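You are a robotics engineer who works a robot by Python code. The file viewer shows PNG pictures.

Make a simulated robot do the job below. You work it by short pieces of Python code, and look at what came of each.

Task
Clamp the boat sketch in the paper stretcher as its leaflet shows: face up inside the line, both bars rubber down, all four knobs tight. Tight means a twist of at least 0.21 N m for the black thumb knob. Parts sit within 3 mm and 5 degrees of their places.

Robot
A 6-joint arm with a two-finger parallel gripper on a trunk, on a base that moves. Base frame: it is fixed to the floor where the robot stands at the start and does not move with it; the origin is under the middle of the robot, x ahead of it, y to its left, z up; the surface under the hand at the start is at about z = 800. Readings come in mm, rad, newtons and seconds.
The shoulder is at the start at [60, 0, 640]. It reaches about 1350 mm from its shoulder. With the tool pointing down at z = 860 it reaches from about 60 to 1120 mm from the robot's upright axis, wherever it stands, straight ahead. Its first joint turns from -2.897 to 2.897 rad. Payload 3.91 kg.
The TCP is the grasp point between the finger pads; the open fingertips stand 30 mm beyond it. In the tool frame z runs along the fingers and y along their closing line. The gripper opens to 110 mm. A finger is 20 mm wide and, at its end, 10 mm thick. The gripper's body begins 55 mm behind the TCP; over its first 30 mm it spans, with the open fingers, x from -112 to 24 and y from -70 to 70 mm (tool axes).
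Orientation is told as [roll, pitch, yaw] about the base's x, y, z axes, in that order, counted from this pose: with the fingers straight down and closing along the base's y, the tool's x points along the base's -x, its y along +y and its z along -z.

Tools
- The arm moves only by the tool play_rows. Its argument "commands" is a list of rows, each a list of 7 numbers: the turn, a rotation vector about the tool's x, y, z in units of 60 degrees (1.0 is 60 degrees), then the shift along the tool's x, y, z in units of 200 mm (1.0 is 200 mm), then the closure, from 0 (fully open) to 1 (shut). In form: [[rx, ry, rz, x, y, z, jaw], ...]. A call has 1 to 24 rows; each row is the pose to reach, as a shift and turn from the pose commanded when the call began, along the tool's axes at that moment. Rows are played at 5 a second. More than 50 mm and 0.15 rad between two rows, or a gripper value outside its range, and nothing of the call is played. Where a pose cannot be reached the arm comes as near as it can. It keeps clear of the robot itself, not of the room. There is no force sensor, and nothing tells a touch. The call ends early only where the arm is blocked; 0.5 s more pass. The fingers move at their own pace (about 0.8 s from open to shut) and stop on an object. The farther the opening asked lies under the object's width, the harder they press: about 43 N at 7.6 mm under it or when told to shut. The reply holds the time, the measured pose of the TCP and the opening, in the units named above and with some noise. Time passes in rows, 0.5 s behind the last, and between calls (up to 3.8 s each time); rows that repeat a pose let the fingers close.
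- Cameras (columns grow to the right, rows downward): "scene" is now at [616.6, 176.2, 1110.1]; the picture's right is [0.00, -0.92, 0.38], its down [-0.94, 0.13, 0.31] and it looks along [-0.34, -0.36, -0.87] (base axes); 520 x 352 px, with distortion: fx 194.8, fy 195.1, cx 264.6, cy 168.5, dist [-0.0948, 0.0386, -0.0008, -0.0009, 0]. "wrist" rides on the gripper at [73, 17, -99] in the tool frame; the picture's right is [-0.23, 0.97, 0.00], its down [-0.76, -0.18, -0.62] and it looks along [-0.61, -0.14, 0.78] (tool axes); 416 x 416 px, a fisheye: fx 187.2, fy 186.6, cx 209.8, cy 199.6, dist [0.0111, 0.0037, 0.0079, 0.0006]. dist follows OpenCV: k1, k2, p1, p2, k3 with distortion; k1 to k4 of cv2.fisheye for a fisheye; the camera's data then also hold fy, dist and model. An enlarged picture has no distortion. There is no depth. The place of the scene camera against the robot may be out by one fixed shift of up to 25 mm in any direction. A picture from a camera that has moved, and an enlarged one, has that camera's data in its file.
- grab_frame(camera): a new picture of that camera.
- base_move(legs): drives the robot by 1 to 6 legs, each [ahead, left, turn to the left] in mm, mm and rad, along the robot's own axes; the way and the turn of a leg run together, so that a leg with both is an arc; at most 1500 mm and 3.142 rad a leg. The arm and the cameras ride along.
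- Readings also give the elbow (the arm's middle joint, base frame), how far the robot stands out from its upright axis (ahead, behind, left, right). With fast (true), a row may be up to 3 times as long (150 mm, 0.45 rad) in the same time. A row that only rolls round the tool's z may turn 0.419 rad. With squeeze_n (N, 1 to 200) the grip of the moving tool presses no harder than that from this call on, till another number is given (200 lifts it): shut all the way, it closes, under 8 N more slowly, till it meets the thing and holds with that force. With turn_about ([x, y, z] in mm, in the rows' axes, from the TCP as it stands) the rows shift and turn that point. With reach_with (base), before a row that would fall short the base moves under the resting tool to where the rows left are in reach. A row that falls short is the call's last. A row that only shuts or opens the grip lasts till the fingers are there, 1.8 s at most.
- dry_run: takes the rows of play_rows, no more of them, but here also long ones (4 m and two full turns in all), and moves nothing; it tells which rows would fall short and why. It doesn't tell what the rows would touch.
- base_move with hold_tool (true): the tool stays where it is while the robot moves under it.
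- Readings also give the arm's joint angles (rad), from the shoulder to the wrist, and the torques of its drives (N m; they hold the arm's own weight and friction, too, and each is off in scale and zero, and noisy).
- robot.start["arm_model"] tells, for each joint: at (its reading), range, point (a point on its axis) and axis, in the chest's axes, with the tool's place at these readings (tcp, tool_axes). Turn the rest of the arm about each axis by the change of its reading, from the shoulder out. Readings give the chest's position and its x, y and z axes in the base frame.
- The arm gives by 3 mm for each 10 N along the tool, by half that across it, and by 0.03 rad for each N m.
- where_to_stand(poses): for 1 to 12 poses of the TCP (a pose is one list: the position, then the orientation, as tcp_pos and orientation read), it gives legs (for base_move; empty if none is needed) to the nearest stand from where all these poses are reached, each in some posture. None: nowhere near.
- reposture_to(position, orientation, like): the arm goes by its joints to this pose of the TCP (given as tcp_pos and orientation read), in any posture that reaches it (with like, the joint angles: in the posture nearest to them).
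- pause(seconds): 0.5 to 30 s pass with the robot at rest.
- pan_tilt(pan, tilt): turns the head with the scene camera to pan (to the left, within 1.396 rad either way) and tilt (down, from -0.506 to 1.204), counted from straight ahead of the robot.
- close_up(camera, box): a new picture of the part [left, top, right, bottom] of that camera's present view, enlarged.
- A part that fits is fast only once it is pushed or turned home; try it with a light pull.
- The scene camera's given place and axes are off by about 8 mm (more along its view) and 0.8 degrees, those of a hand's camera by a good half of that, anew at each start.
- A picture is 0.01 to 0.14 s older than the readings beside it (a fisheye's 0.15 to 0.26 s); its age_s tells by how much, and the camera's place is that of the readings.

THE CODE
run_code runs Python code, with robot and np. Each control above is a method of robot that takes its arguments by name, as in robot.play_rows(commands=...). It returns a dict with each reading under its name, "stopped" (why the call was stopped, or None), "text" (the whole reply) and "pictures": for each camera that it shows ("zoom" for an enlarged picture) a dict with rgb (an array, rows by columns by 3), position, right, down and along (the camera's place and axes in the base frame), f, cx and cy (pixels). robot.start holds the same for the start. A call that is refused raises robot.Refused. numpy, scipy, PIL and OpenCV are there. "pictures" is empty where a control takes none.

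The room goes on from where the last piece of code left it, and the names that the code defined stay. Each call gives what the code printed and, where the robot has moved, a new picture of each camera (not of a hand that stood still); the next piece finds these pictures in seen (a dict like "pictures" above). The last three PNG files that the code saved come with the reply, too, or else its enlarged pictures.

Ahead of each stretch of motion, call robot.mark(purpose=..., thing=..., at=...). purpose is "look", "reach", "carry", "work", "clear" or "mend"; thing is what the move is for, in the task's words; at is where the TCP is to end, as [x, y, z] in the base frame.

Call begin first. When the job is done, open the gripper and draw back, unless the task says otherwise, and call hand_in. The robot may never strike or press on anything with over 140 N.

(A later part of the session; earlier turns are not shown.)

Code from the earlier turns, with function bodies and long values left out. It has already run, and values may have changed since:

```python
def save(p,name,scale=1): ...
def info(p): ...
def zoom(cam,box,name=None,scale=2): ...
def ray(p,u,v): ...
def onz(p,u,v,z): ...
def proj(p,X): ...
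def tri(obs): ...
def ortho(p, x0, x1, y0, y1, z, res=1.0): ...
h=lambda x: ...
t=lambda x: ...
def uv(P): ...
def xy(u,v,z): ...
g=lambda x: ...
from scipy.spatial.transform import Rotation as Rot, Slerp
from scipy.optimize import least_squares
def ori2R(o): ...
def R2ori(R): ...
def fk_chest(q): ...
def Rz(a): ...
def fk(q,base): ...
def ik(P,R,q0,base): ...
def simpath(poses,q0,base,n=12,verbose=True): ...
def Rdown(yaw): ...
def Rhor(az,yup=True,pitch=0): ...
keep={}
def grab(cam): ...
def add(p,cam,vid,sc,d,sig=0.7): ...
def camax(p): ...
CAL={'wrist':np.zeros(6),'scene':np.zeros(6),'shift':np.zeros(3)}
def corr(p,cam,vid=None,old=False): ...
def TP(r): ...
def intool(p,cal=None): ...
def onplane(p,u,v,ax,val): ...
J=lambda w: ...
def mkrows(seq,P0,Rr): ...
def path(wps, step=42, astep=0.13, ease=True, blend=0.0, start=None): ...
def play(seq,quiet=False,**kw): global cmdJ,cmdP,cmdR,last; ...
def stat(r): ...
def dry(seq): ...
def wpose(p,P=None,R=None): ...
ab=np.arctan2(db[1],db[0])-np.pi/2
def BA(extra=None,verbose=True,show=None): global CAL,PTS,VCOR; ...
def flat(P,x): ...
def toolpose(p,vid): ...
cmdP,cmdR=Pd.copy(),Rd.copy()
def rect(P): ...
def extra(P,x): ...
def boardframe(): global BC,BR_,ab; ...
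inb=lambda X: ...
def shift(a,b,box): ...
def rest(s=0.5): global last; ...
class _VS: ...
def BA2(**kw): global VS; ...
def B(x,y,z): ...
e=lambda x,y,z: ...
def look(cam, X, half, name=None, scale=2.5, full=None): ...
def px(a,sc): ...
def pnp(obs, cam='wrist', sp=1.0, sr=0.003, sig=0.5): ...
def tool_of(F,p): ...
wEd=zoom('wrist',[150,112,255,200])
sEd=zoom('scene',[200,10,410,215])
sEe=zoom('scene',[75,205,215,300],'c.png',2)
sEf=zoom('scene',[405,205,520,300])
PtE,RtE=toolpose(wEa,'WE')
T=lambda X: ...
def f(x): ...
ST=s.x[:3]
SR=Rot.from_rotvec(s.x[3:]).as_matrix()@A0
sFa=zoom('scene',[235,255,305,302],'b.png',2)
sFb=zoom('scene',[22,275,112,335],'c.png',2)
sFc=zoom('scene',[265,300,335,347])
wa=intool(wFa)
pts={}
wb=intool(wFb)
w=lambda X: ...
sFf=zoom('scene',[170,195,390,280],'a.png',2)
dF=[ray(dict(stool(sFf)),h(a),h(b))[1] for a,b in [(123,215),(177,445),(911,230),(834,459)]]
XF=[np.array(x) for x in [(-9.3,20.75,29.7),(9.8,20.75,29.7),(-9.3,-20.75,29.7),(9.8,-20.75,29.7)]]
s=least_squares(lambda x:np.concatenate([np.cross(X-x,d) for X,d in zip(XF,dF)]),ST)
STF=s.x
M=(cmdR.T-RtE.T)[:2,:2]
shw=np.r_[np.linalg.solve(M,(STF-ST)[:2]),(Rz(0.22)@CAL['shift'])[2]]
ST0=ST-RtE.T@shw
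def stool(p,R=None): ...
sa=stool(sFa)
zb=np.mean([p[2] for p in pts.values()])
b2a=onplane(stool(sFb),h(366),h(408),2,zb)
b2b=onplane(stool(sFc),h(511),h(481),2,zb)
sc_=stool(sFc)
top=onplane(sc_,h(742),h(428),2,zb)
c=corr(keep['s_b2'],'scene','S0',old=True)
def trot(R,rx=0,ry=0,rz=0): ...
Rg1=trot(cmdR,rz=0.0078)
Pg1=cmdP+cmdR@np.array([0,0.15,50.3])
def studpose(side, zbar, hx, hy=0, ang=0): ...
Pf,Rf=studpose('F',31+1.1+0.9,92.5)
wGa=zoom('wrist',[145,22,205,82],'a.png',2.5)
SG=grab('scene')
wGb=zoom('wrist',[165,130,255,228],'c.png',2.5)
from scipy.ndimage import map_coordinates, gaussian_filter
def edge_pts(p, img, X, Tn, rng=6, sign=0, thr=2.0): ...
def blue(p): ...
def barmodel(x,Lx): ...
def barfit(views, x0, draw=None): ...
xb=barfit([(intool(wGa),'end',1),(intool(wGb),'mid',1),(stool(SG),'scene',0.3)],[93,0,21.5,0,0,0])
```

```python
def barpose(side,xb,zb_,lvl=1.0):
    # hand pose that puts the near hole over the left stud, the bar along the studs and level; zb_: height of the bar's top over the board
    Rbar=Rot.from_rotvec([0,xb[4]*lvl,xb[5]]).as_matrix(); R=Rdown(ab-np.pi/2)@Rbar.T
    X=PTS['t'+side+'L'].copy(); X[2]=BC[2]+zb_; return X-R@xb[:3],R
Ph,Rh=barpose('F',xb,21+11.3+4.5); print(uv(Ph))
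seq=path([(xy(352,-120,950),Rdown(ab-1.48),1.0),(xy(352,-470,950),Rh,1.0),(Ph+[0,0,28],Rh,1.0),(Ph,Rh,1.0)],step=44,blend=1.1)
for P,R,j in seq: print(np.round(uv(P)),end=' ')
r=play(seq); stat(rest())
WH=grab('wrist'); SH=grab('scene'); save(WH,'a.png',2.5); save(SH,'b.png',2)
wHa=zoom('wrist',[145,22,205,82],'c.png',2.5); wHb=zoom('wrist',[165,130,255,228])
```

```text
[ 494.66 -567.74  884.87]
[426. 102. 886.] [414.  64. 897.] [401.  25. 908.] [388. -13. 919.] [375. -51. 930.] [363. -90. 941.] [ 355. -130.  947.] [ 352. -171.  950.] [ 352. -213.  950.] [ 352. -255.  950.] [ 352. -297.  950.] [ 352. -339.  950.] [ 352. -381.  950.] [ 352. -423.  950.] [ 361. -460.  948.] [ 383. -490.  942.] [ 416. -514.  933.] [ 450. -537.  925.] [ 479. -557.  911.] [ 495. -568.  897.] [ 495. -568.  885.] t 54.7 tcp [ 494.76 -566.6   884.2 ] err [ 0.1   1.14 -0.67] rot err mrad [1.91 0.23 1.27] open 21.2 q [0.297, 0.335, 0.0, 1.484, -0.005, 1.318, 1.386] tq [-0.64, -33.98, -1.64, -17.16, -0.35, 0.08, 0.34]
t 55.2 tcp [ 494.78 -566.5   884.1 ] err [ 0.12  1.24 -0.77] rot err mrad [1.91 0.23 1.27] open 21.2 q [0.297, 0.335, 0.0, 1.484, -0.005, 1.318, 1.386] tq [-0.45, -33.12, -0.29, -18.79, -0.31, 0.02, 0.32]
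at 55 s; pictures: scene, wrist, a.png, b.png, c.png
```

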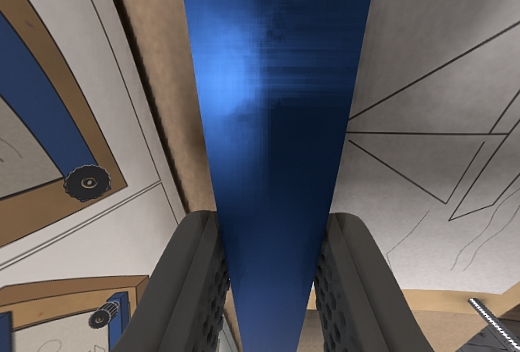

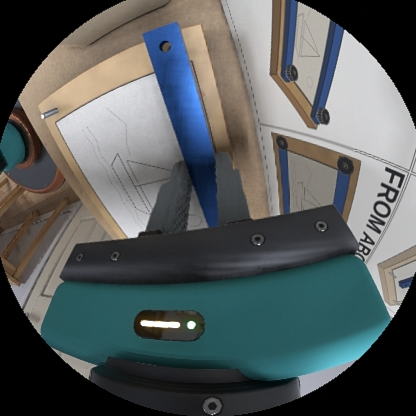

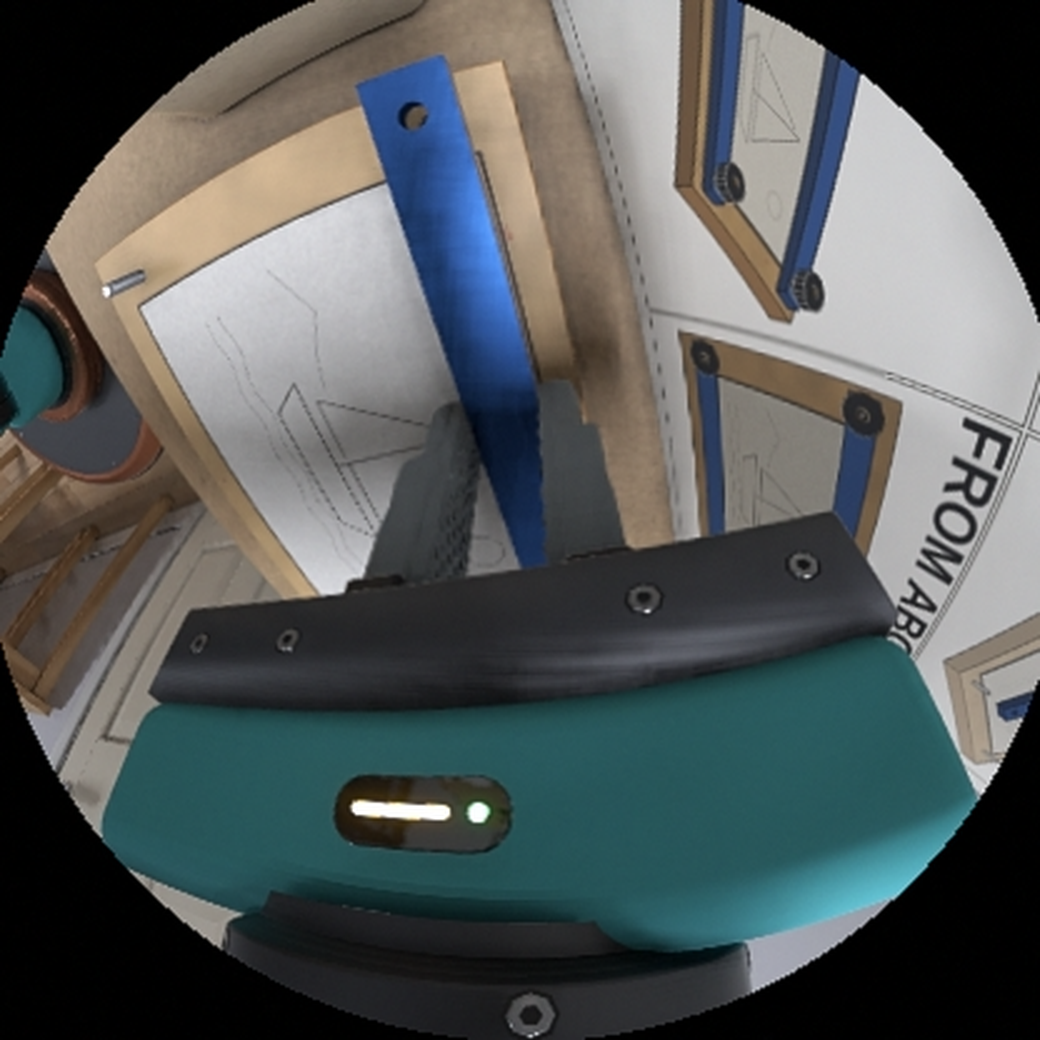

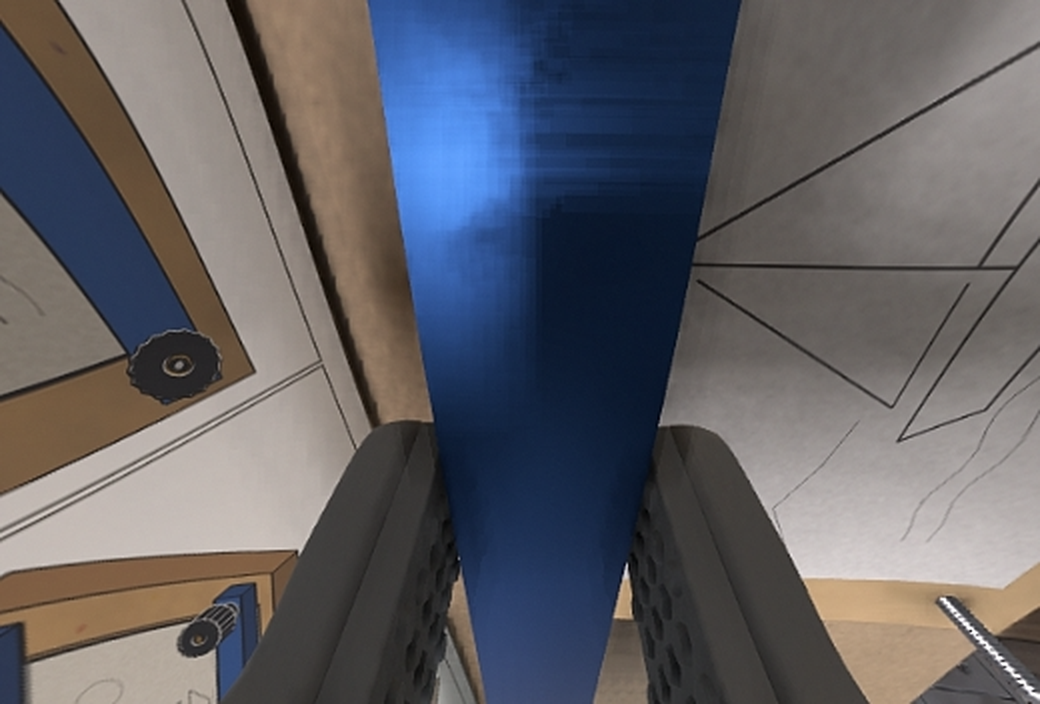

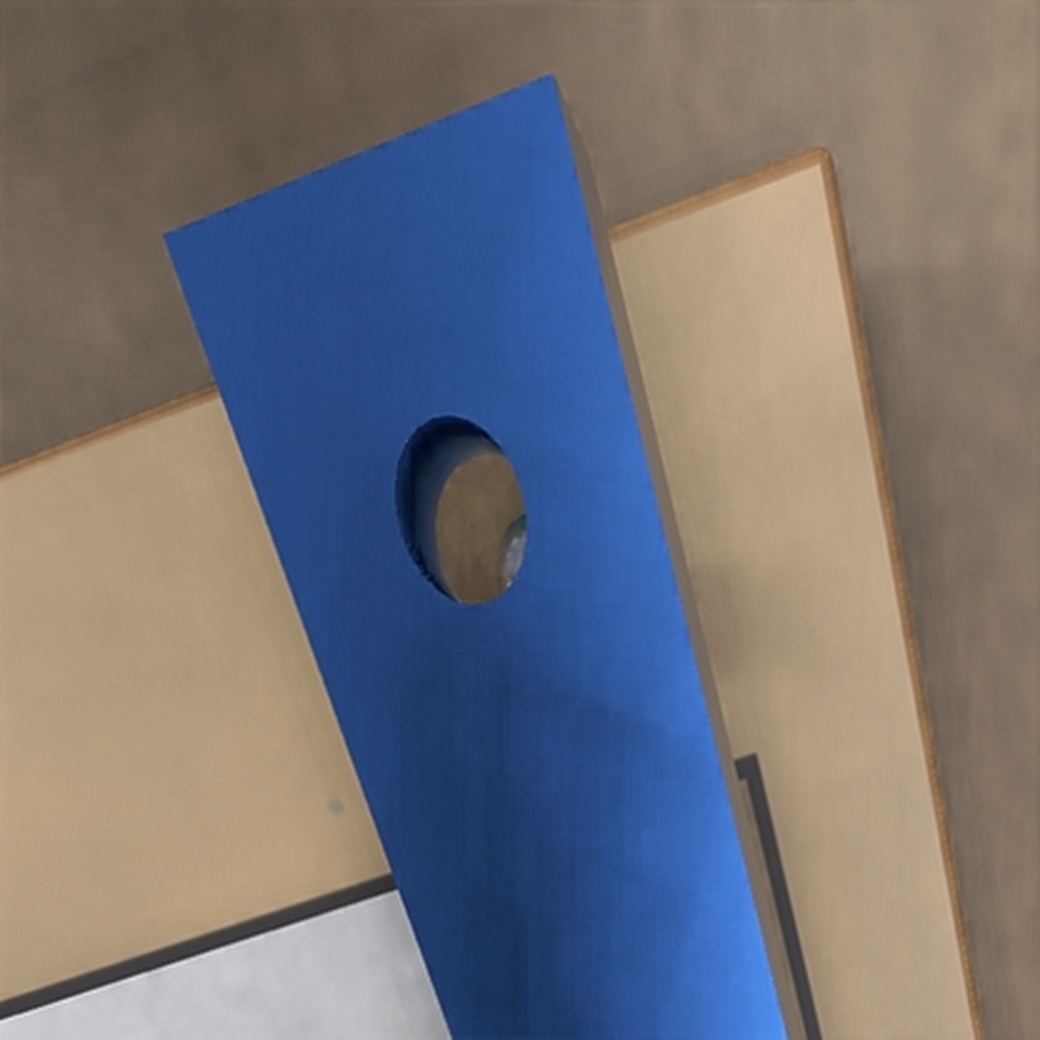

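```python
wHc=zoom('wrist',[36,98,66,128],'a.png',2.5); wHd=zoom('wrist',[105,145,170,215],'b.png',2.5); wHe=zoom('wrist',[190,85,240,160],'c.png',2.5)
```

```text
at 55 s; pictures: a.png, b.png, c.png
```

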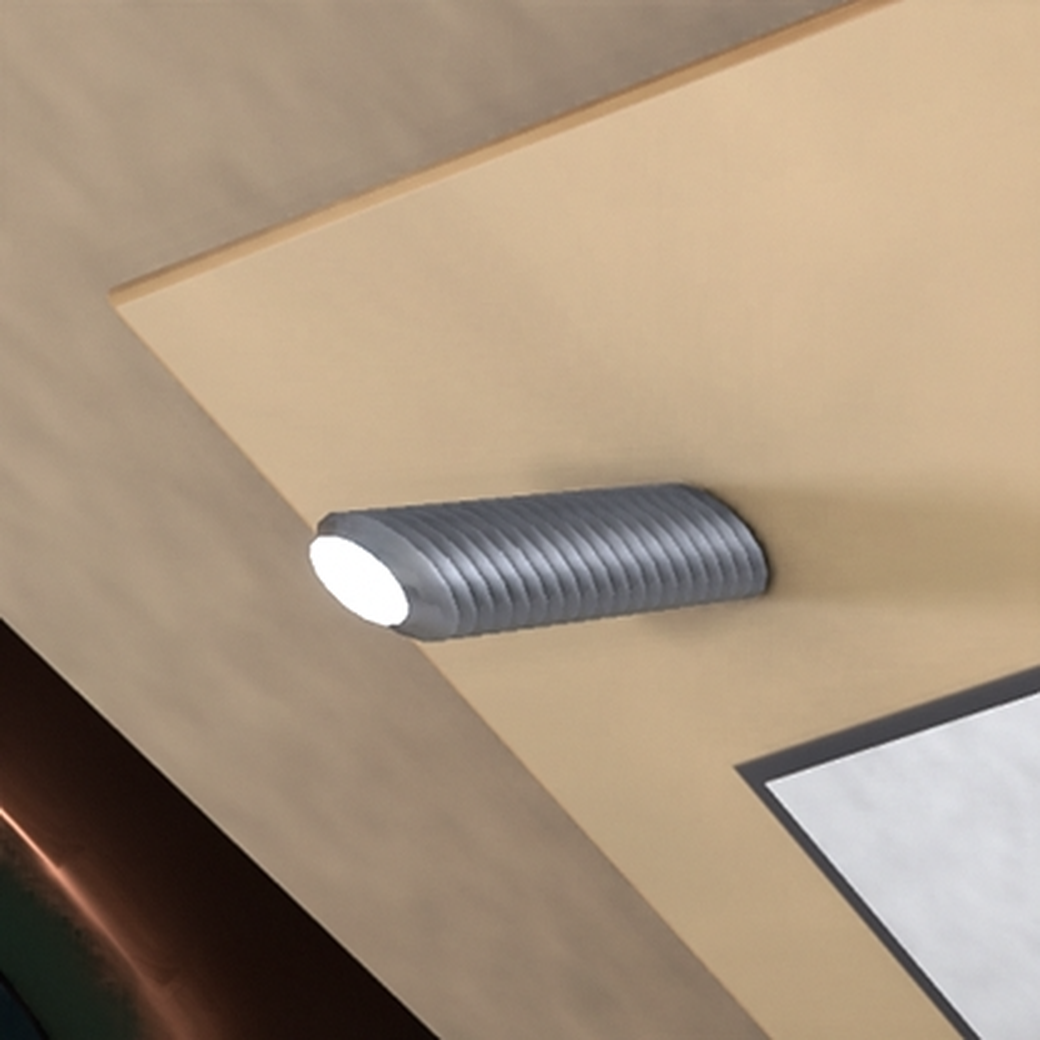

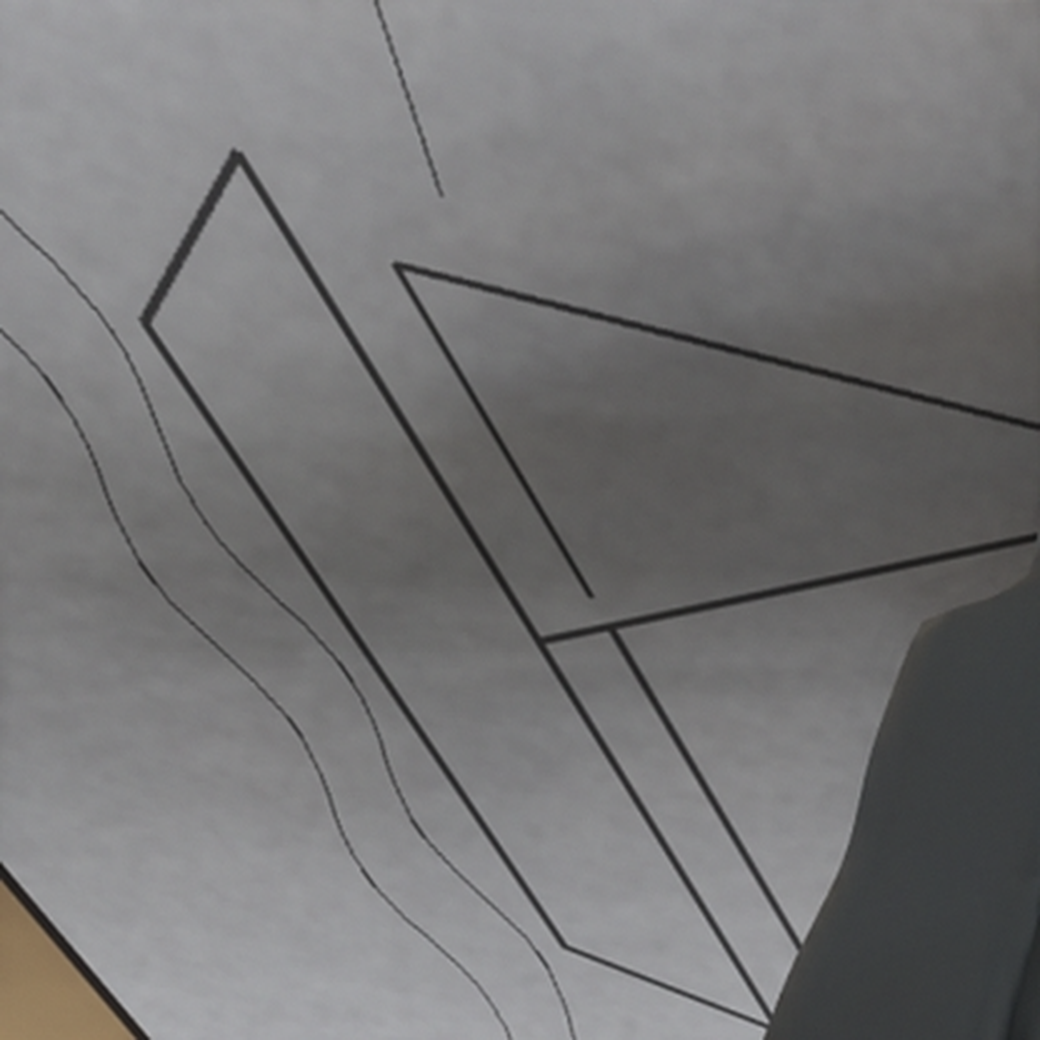

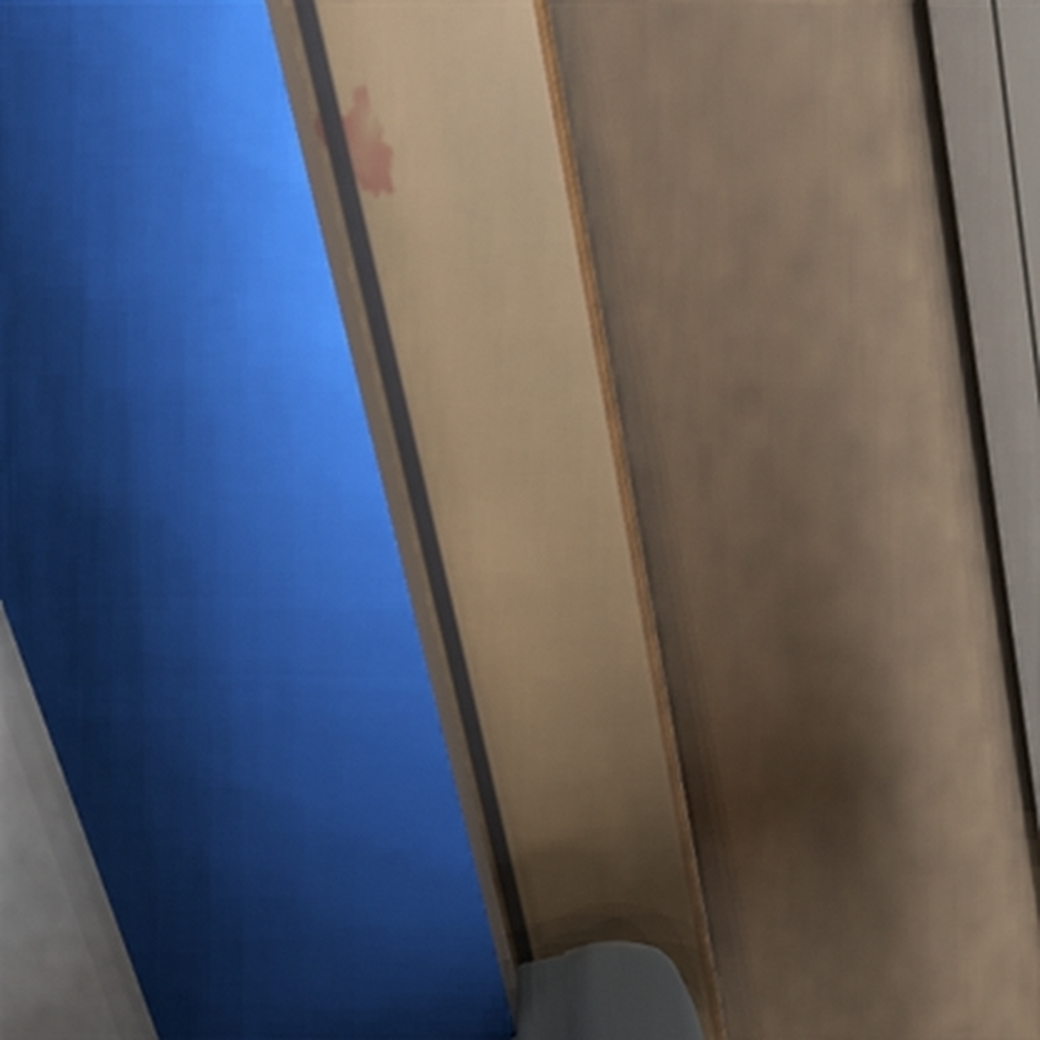

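```python
add(wEd,'wrist','WE',2.5,{'d_'+n:v for n,v in {'top':(650,907),'jibtop':(660,854),'jibL':(829,428),'mainR':(209,570),'hullL':(917,348),'hullR':(137,530),'keelL':(803,234),'keelR':(207,380),'mast':(524,441)}.items()},0.5)
add(sEd,'scene','SE',2,{'d_'+n:v for n,v in {'top':(572,42),'jibtop':(531,138),'jibL':(290,550),'mainR':(782,554),'hullL':(227,585),'hullR':(810,592),'keelL':(297,657),'keelR':(693,664),'mast':(508,587)}.items()},0.5)
add(sEe,'scene','SE',2,{'tNL':(183,474)},0.7); add(sEf,'scene','SE',2,{'lNR':(445,376)},0.7)
add(wHa,'wrist','WH',2.5,{'lFL':(748,767),'bFL':(829,148)},0.5)
add(wHc,'wrist','WH',2.5,{'tNL':(359,580),'bNL':(106,292)},0.5)
add(wHd,'wrist','WH',2.5,{'d_hullL':(237,154),'d_keelL':(146,320),'d_jibL':(397,266),'d_mast':(541,641),'d_keelR':(565,945)},0.5)
_flat=flat
def flat(P,x):
    zb=np.mean([P['l'+n][2] for n in('NL','NR','FL','FR')])
    return np.r_[_flat(P,x),[(P[n][2]-zb-1.1)/0.1 for n in P if n.startswith('d_')]]
BA2(show='t'); print(VCOR['WH'][:3],VCOR['WH'][3:]*1000); print(uv(BC),np.degrees(ab),[inb(PTS[n]) for n in('lFL','tFL','bFL')])
xb=barfit([(intool(wHa),'end',1),(intool(wHb),'mid',1),(stool(SH),'scene',0.3)],xb)
def holes(Pt,Rt,xb,side):
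    Hs=[Pt+Rt@X for X in barmodel(xb,np.array([[0,0,5.],[-223.2,0,5.]]))]
    er=[inb(Hs[0])-inb(PTS['t'+side+'L']),inb(Hs[1])-inb(PTS['t'+side+'R'])]
    print('hole middle minus stud tip: left',er[0],'right',er[1]); return er
Pt,Rt=toolpose(wHa,'WH'); print('true-cmd',inb(Pt)-inb(cmdP),BR_.T@Rot.from_matrix(Rt@cmdR.T).as_rotvec()*1000); er=holes(Pt,Rt,xb,'F')
c=corr(wHe,'wrist','WH'); print('far line',[inb(onz(c,g(a),g(b),BC[2])) for a,b in [(304,0),(415,490),(523,955)]],'bar edge',[inb(onz(c,g(a),g(b),(Pt+Rt@xb[:3])[2])) for a,b in [(266,0),(383,490),(503,980)]])
print('stud tip predicted',proj(corr(wHa,'wrist','WH'),PTS['tFL'])*2.5+.75)
```

```text
cost 67.5 n 150 worst [('WH', 'lFL', 3.1), ('WE', 'bFL', 1.7), ('S6', 'tFR', 1.7), ('S0', 'bNL', 1.7), ('S6', 'lFR', 1.6)]
wrist [5.88 2.7  2.84] [-6.15 -2.52 -0.64] sd [0.24 0.25 0.53] [1.18 1.05 1.03]
scene [-0.31 -3.64 -6.88] [3.81 0.6  1.44] shift [-2.16  9.67 -6.9 ] bo [1.59 0.51] 0.3
tFL [ 501.43 -476.44  846.01] [0.47 0.39 0.58]
tFR [ 486.25 -699.09  845.94] [0.53 0.49 0.6 ]
tNL [ 370.41 -467.51  845.88] [0.43 0.38 0.57]
tNR [ 355.23 -690.23  845.9 ] [0.48 0.49 0.58]
[-1.21  0.26 -0.14] [-0.49  0.66  1.8 ]
[ 428.33 -583.32  824.97] 6.400345795090605 [array([ 75.06, 101.22,   0.04]), array([ 65.66, 111.6 ,  21.03]), array([ 89.27, 129.37,  -0.21])]
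bar hole [91.84 -0.59 22.39] rot mrad [-13.42   5.32  -5.64] n [76, 38, 28] med res 0.22 far hole [-131.35    0.68   23.57]
true-cmd [0.55 0.74 0.47] [1.08 2.15 4.16]
hole middle minus stud tip: left [-0.49  0.88 11.32] right [ 0.56  0.83 11.73]
far line [array([75.19, 81.16,  0.  ]), array([75.1, 52.5,  0. ]), array([75.19, 16.98,  0.  ])] bar edge [array([76.27, 83.58, 37.35]), array([76.27, 61.67, 37.35]), array([76.46, 32.82, 37.35])]
stud tip predicted [535.24 580.11]
at 55 s; pictures: none, as the robot has not moved
```

```python
def trim(er,dz=0):
    th=(er[0][0]-er[1][0])/223.2; m=(er[0]+er[1])/2; c=cmdP+cmdR@barmodel(xb,np.array([[-111.6,0,0]]))[0]
    Rn=Rz(th)@cmdR; Pn=c+Rz(th)@(cmdP-c)-BR_@np.array([m[0],m[1],0]); return Pn+[0,0,dz],Rn
Pn,Rn=trim(er)
r=play([(Pn+[0,0,-2],Rn,1.0),(Pn+[0,0,-5],Rn,1.0),(Pn+[0,0,-8],Rn,1.0),(Pn+[0,0,-10.5],Rn,1.0)]); stat(rest())
wIa=zoom('wrist',[145,22,205,82],'a.png',2.5); wIb=zoom('wrist',[165,130,255,228]); SI=grab('scene'); wIe=zoom('wrist',[190,85,240,160],'b.png',2.5)
xb2=barfit([(intool(wIa),'end',1),(intool(wIb),'mid',1),(stool(SI),'scene',0.3)],xb)
```

```text
t 56.3 tcp [ 495.44 -569.06  873.7 ] err [ 0.78 -0.46 -0.67] rot err mrad [3.7  2.41 1.93] open 21.2 q [0.298, 0.339, 0.0, 1.499, -0.003, 1.299, 1.389] tq [0.4, -33.77, -1.07, -18.66, -0.28, 0.31, 0.53]
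t 56.8 tcp [ 495.44 -569.06  873.8 ] err [ 0.78 -0.46 -0.57] rot err mrad [5.69 2.62 1.93] open 21.2 q [0.298, 0.339, 0.0, 1.499, -0.002, 1.3, 1.389] tq [0.75, -33.1, -0.56, -18.54, -0.31, 0.32, 0.29]
bar hole [91.82 -0.56 22.35] rot mrad [-15.54   5.45  -5.38] n [76, 38, 28] med res 0.23 far hole [-131.37    0.65   23.55]
at 57 s; pictures: scene, wrist, a.png, b.png
```

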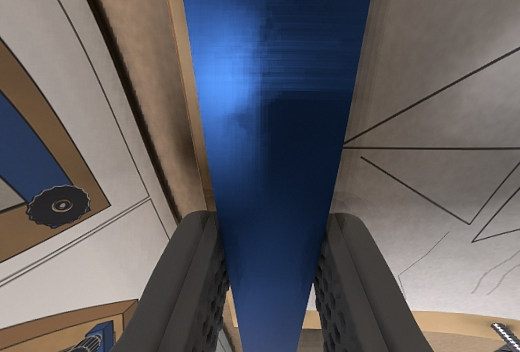

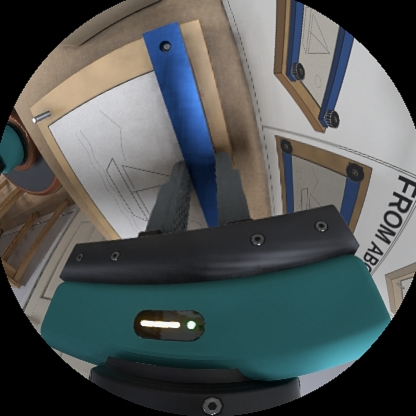

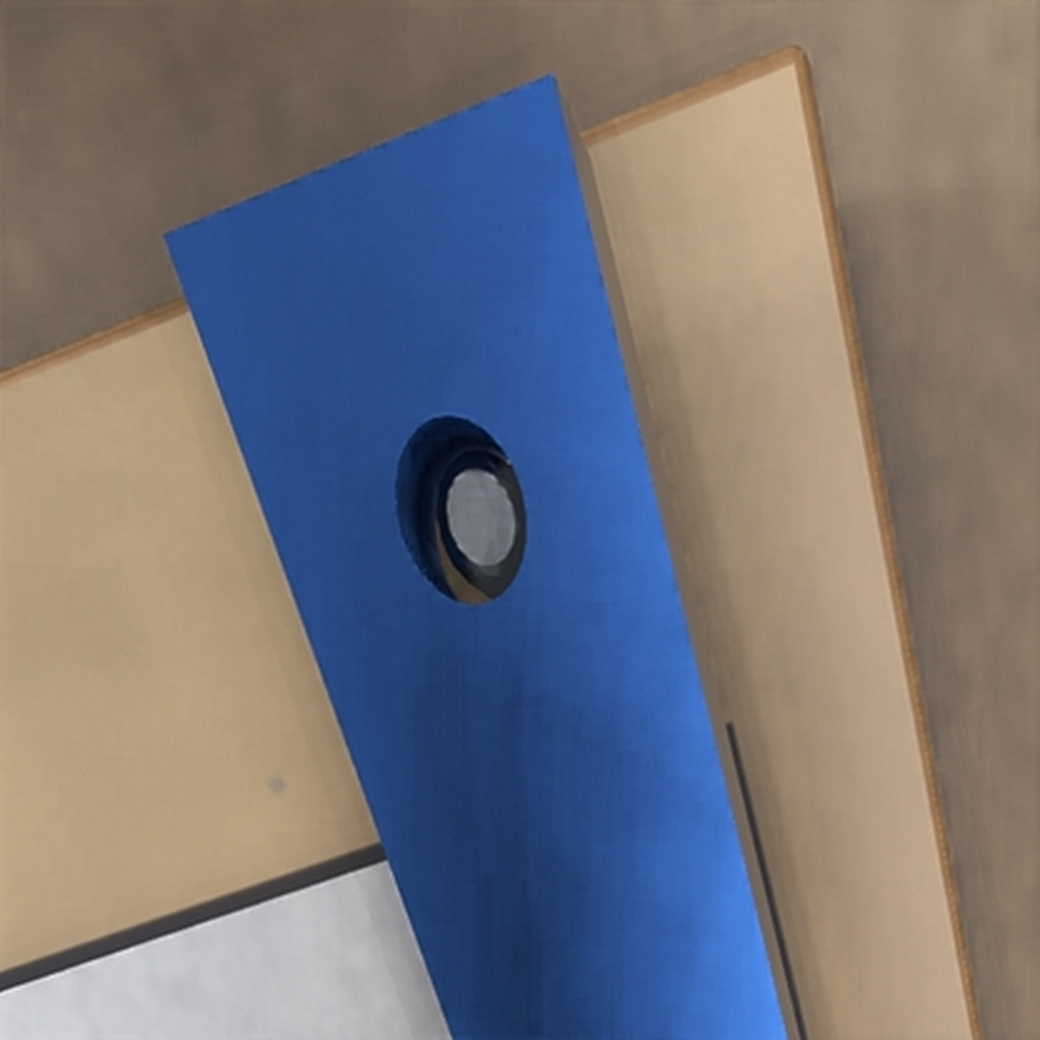

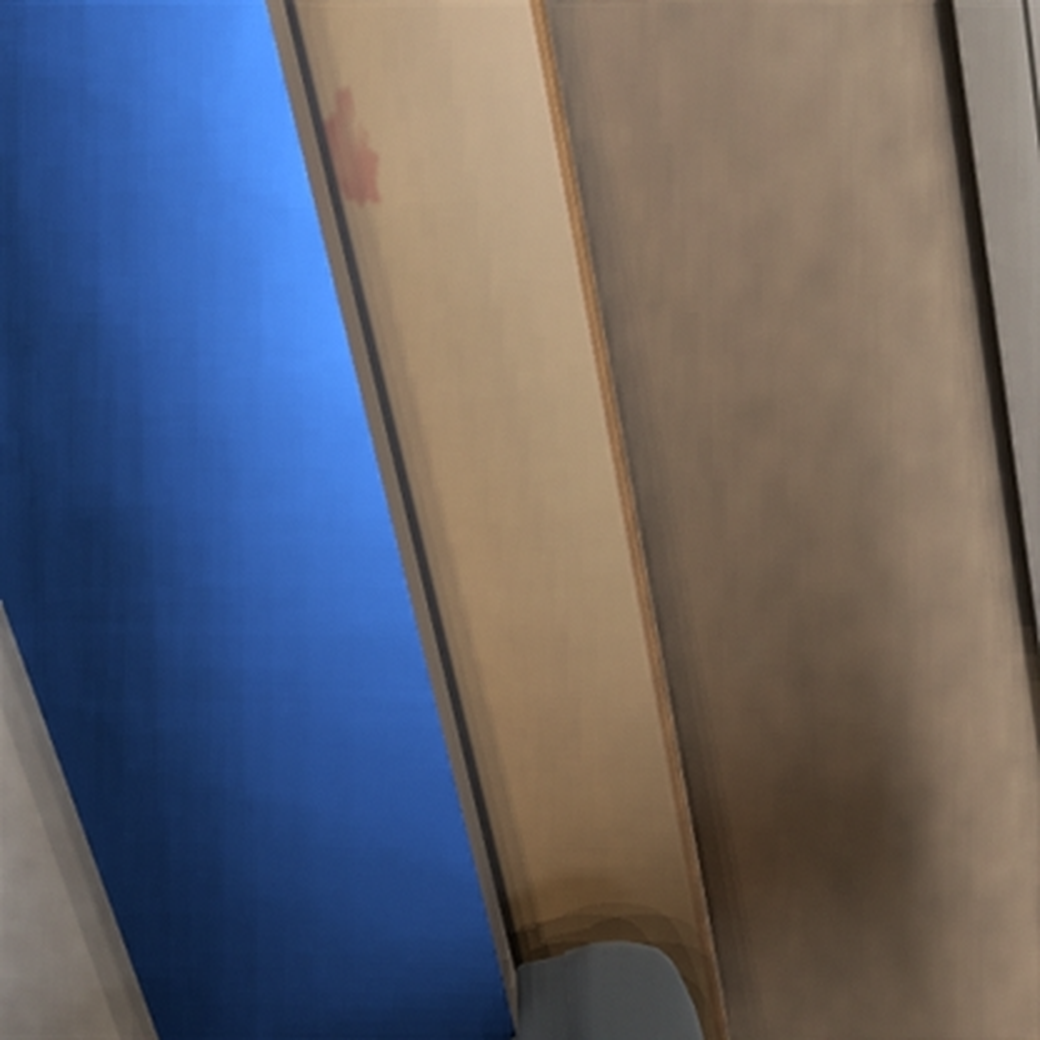

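```python
print(onplane(intool(wIa),g(481),g(517),2,xb[2]+5.6))
Pc=cmdP.copy(); Rc=cmdR.copy()
r=play([(e(0,0.3,-4),Rc,1.0),(e(0,0.4,-9),Rc,1.0),(e(0,0.4,-12.5),Rc,1.0),(e(0,0.4,-14.0),Rc,1.0)])
robot.mark(purpose='clear',thing='bar',at=e(0,0,40).tolist())
r=play([(cmdP,Rc,J(34)),(e(0,0,0),Rc,J(36)),(e(-6,2,26),Rc,J(40)),(e(-14,4,40),Rc,J(40))]); stat(rest())
WJ=grab('wrist'); SJ=grab('scene'); save(WJ,'a.png',2.5); save(SJ,'b.png',2)
```

```text
[92.45 -0.47 27.99]
t 57.9 tcp [ 496.23 -567.47  863.  ] err [1.54 0.72 2.63] rot err mrad [ 4.6   3.5  -1.08] open 21.2 q [0.297, 0.344, 0.0, 1.515, -0.003, 1.278, 1.393] tq [-0.02, -33.71, -1.2, -17.92, -0.25, 0.06, 0.37]
t 59.4 tcp [ 480.38 -564.08  914.6 ] err [-0.58 -0.43  0.23] rot err mrad [-3.26  1.7  -2.08] open 40.2 q [0.295, 0.304, 0.0, 1.475, -0.01, 1.36, 1.396] tq [-0.31, -30.69, -1.66, -17.47, -0.24, 0.11, 0.3]
t 59.9 tcp [ 480.68 -564.14  914.5 ] err [-0.29 -0.48  0.13] rot err mrad [-1.27  1.9  -0.08] open 40.2 q [0.295, 0.304, 0.0, 1.475, -0.01, 1.361, 1.396] tq [-0.45, -31.36, -0.91, -18.2, -0.2, 0.07, 0.29]
at 60 s; pictures: scene, wrist, a.png, b.png
```

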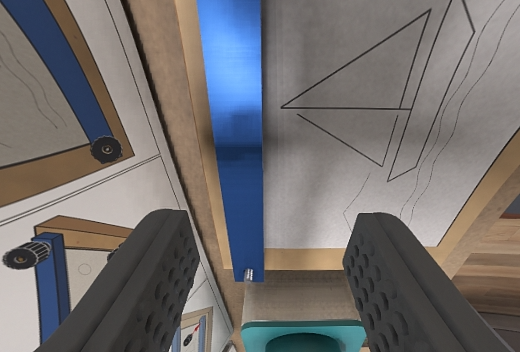

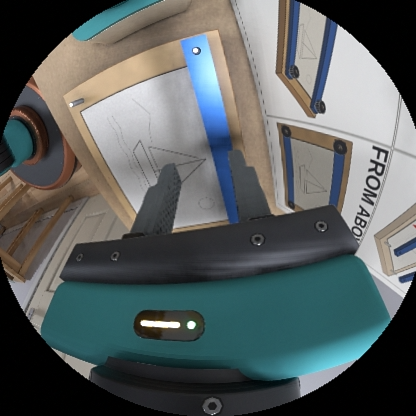

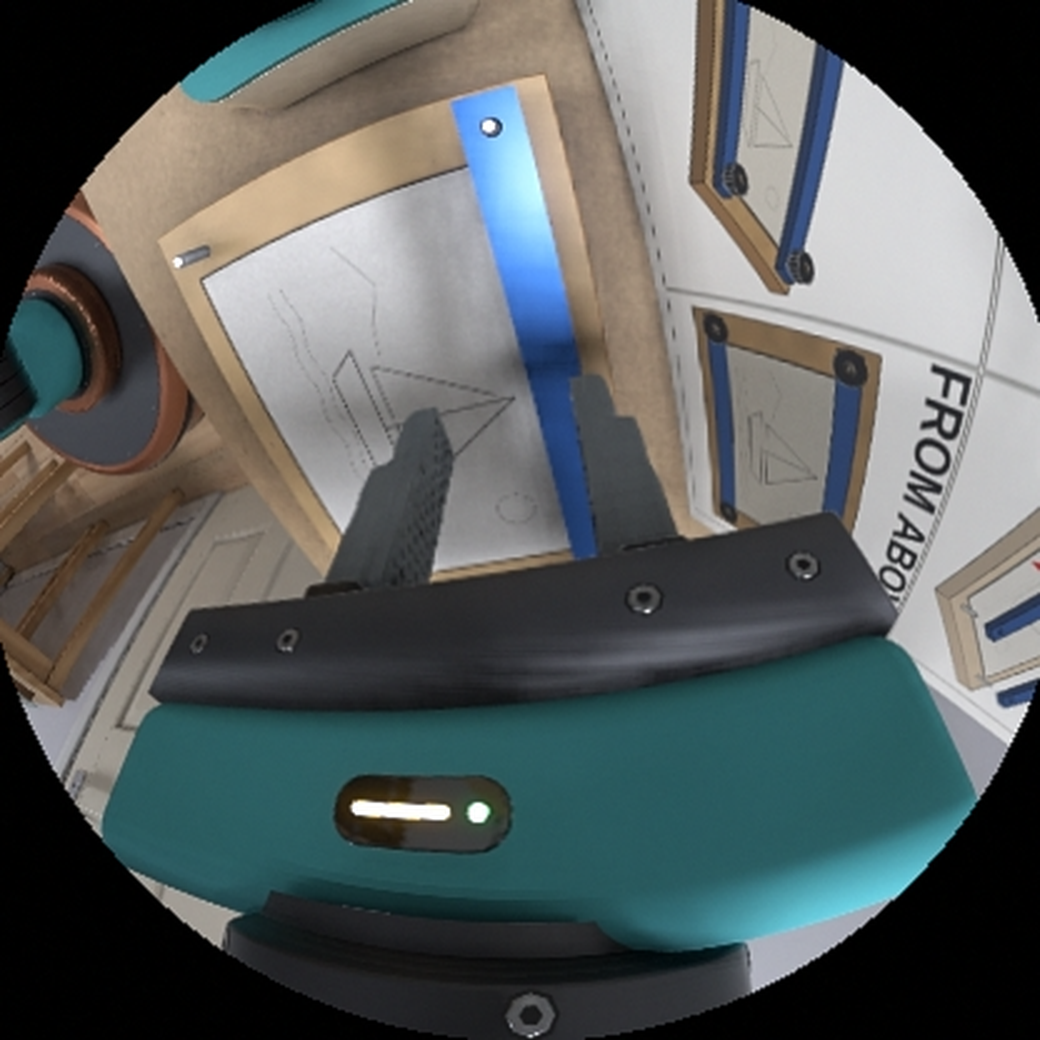

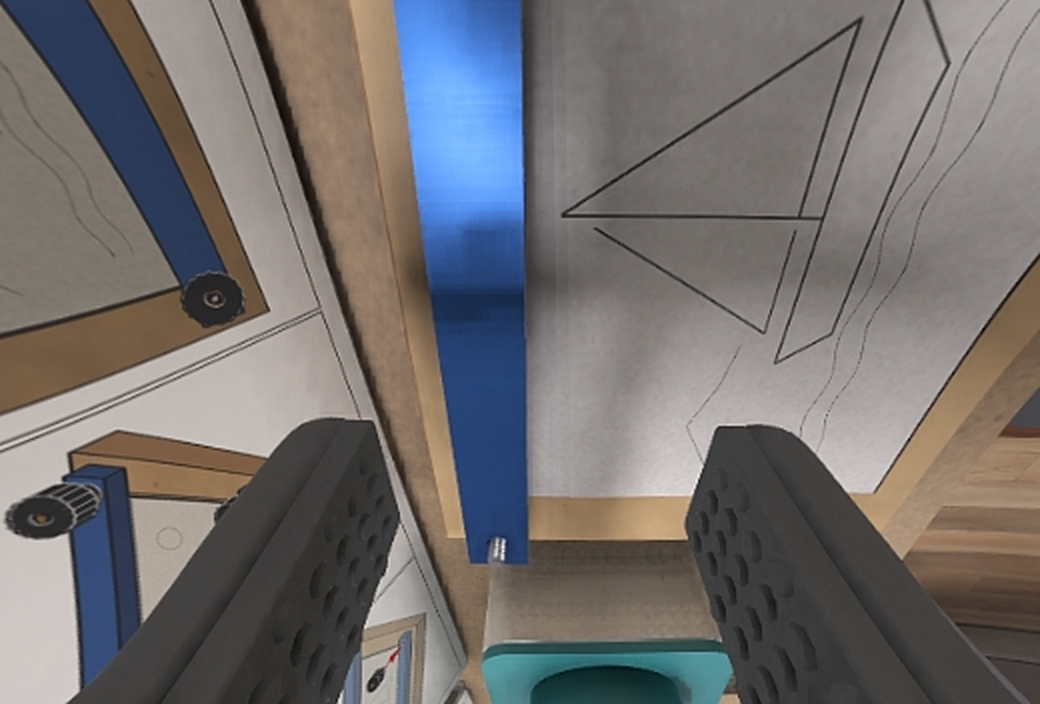

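```python
wJa=zoom('wrist',[174,28,224,72],'a.png',2.5); sJa=zoom('scene',[215,245,285,292],'b.png',2); wJb=zoom('wrist',[195,120,245,226],'c.png',2.5); wJc=zoom('wrist',[58,90,92,122])
```

```text
at 60 s; pictures: a.png, b.png, c.png
```

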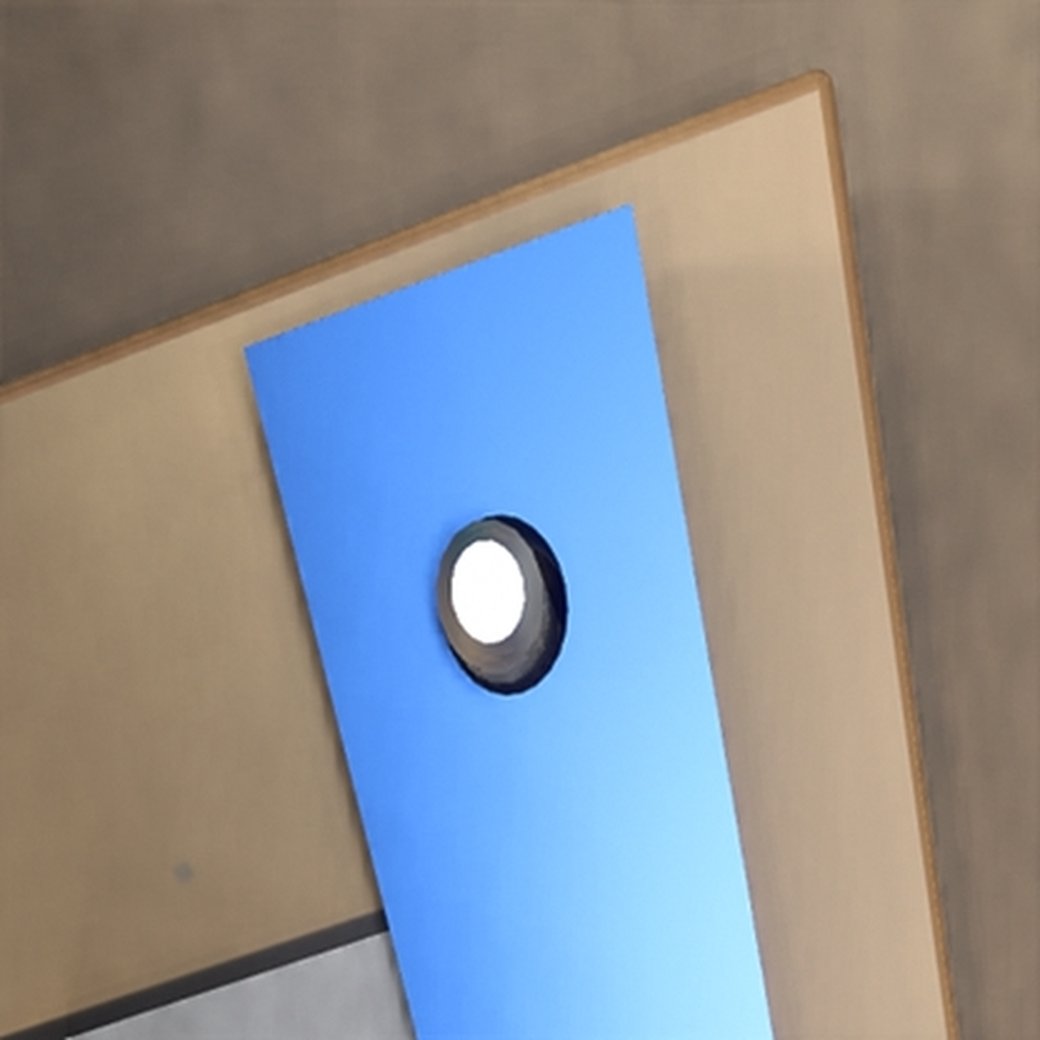

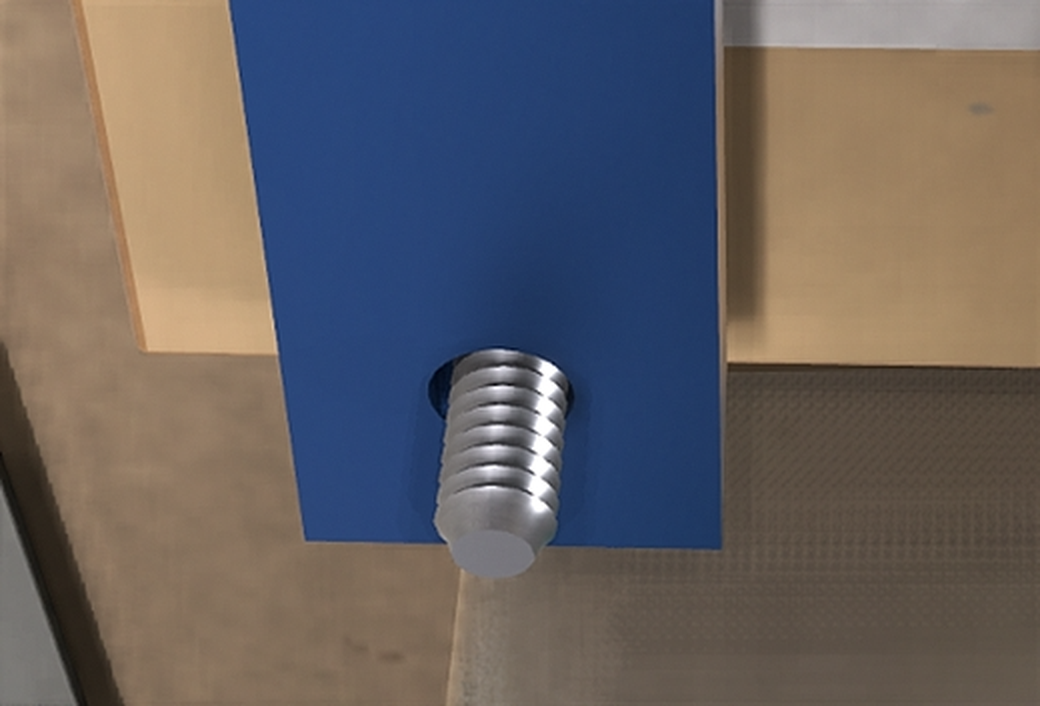

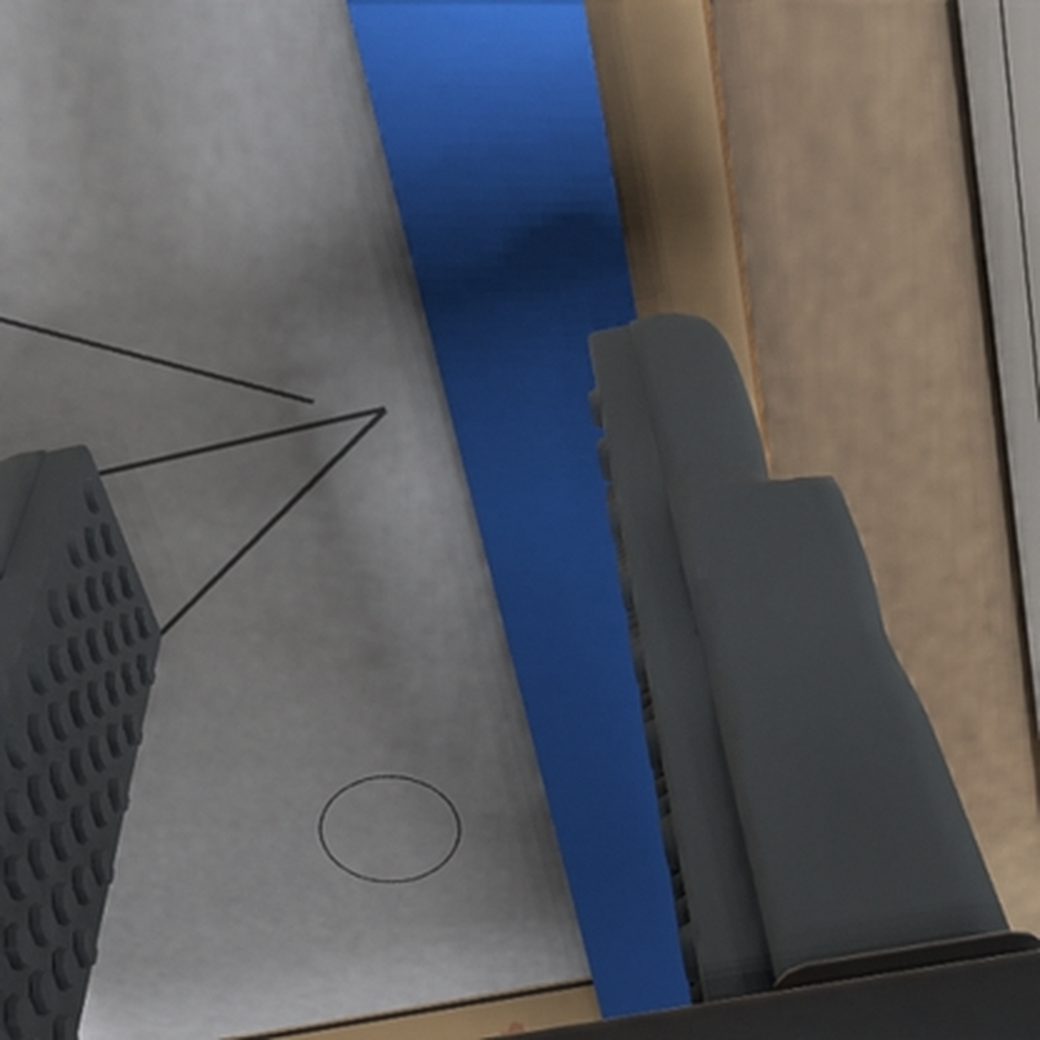

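```python
wa=intool(wJa); sa=stool(sJa); Q={}
for n,a,b in [('c-',(245,348),(721,549)),('c+',(631,204),(305,540)),('tip',(488,591),(493,553))]:
    Q[n],er_=tri([(wa,g(a[0]),g(a[1])),(sa,h(b[0]),h(b[1]))]); print(n,Q[n],er_)
F=pnp([(wJa,2.5,488,591,PTS['tFL']),(wJa,2.5,828,68,PTS['bFL']),(wJb,2.5,384,410,PTS['d_top']),(wJb,2.5,313,402,PTS['d_jibtop'])])
Pt,Rt=tool_of(F,wJa); print([inb(Pt+Rt@Q[n]) for n in Q])
sj=stool(SJ); zt_=(Q['c-'][2]+Q['c+'][2])/2
print('width by wrist at tool z',zt_,[inb(Pt+Rt@onplane(intool(wJb),g(a),g(b),2,zt_)) for a,b in [(347,0),(584,0),(603,1017)]])
print('by scene',[inb(Pt+Rt@onplane(sj,h(a),h(b),2,zt_)) for a,b in [(394,0),(523,0),(431,300),(525,300)]])
```

```text
c- [102.77   3.62  75.08] [0.1, 0.1]
c+ [102.88  25.39  74.96] [0.2, 0.2]
tip [89.77 14.16 67.32] [0.1, 0.1]
pnp cost 2.5 [-1.09 -0.74  0.37] [ 2.15 -1.17  2.9 ]
[array([ 55.4 , 124.58,  13.76]), array([ 77.17, 124.48,  13.8 ]), array([ 65.84, 111.54,  21.59])]
width by wrist at tool z 75.01854273674373 [array([55.15, 49.04, 14.43]), array([76.85, 43.75, 14.4 ]), array([ 54.89, -92.37,  15.58])]
by scene [array([ 75.98, -37.92,  15.06]), array([ 54.51, -37.45,  15.14]), array([76.55, 16.78, 14.62]), array([55.03, 16.75, 14.7 ])]
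at 60 s; pictures: none, as the robot has not moved
```

```python
hN=xy(391.7,297.5,814.3); hF=xy(614.5,289.5,814.3); d=(hN-hF)[:2]; d/=np.linalg.norm(d); y2=np.arctan2(-d[1],-d[0]); print(np.degrees(y2))
G2=(hN+hF)/2+np.r_[d*20,0]; G2[2]=835.2; Rh=Rdown(y2)
seq=path([(xy(352,-440,950),Rdown(ab-1.45),J(40)),(xy(352,-160,950),Rdown(ab-0.9),J(40)),(xy(452,240,915),Rdown(y2-0.1),J(38)),(G2+[0,0,50],Rh,J(38))],step=47,blend=1.2)
print(len(seq),dry(seq))
robot.mark(purpose='reach',thing='bar',at=G2.tolist())
r=play(seq); stat(rest())
WK=grab('wrist'); SK=grab('scene'); save(WK,'a.png',2.5)
wKa=zoom('wrist',[157,28,203,74],'b.png',2.5); sKa=zoom('scene',[215,255,305,315],'c.png',2); wKb=zoom('wrist',[165,130,255,228])
```

```text
8.24358438147492
22 every row is in reach
t 65.5 tcp [481.76 293.59 885.5 ] err [-1.35 -0.63  0.3 ] rot err mrad [-3.67 -2.56  2.12] open 38.8 q [-0.686, 0.768, 0.0, 0.773, -0.003, 1.597, 0.761] tq [0.08, -47.23, -1.47, -17.81, -0.27, -0.07, 0.3]
t 66.0 tcp [481.87 293.67 885.4 ] err [-1.24 -0.55  0.2 ] rot err mrad [-3.67 -2.56  2.12] open 38.8 q [-0.686, 0.768, 0.0, 0.773, -0.003, 1.597, 0.761] tq [-0.75, -47.56, -1.32, -17.89, -0.18, 0.07, 0.36]
at 66 s; pictures: scene, wrist, a.png, b.png, c.png
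```

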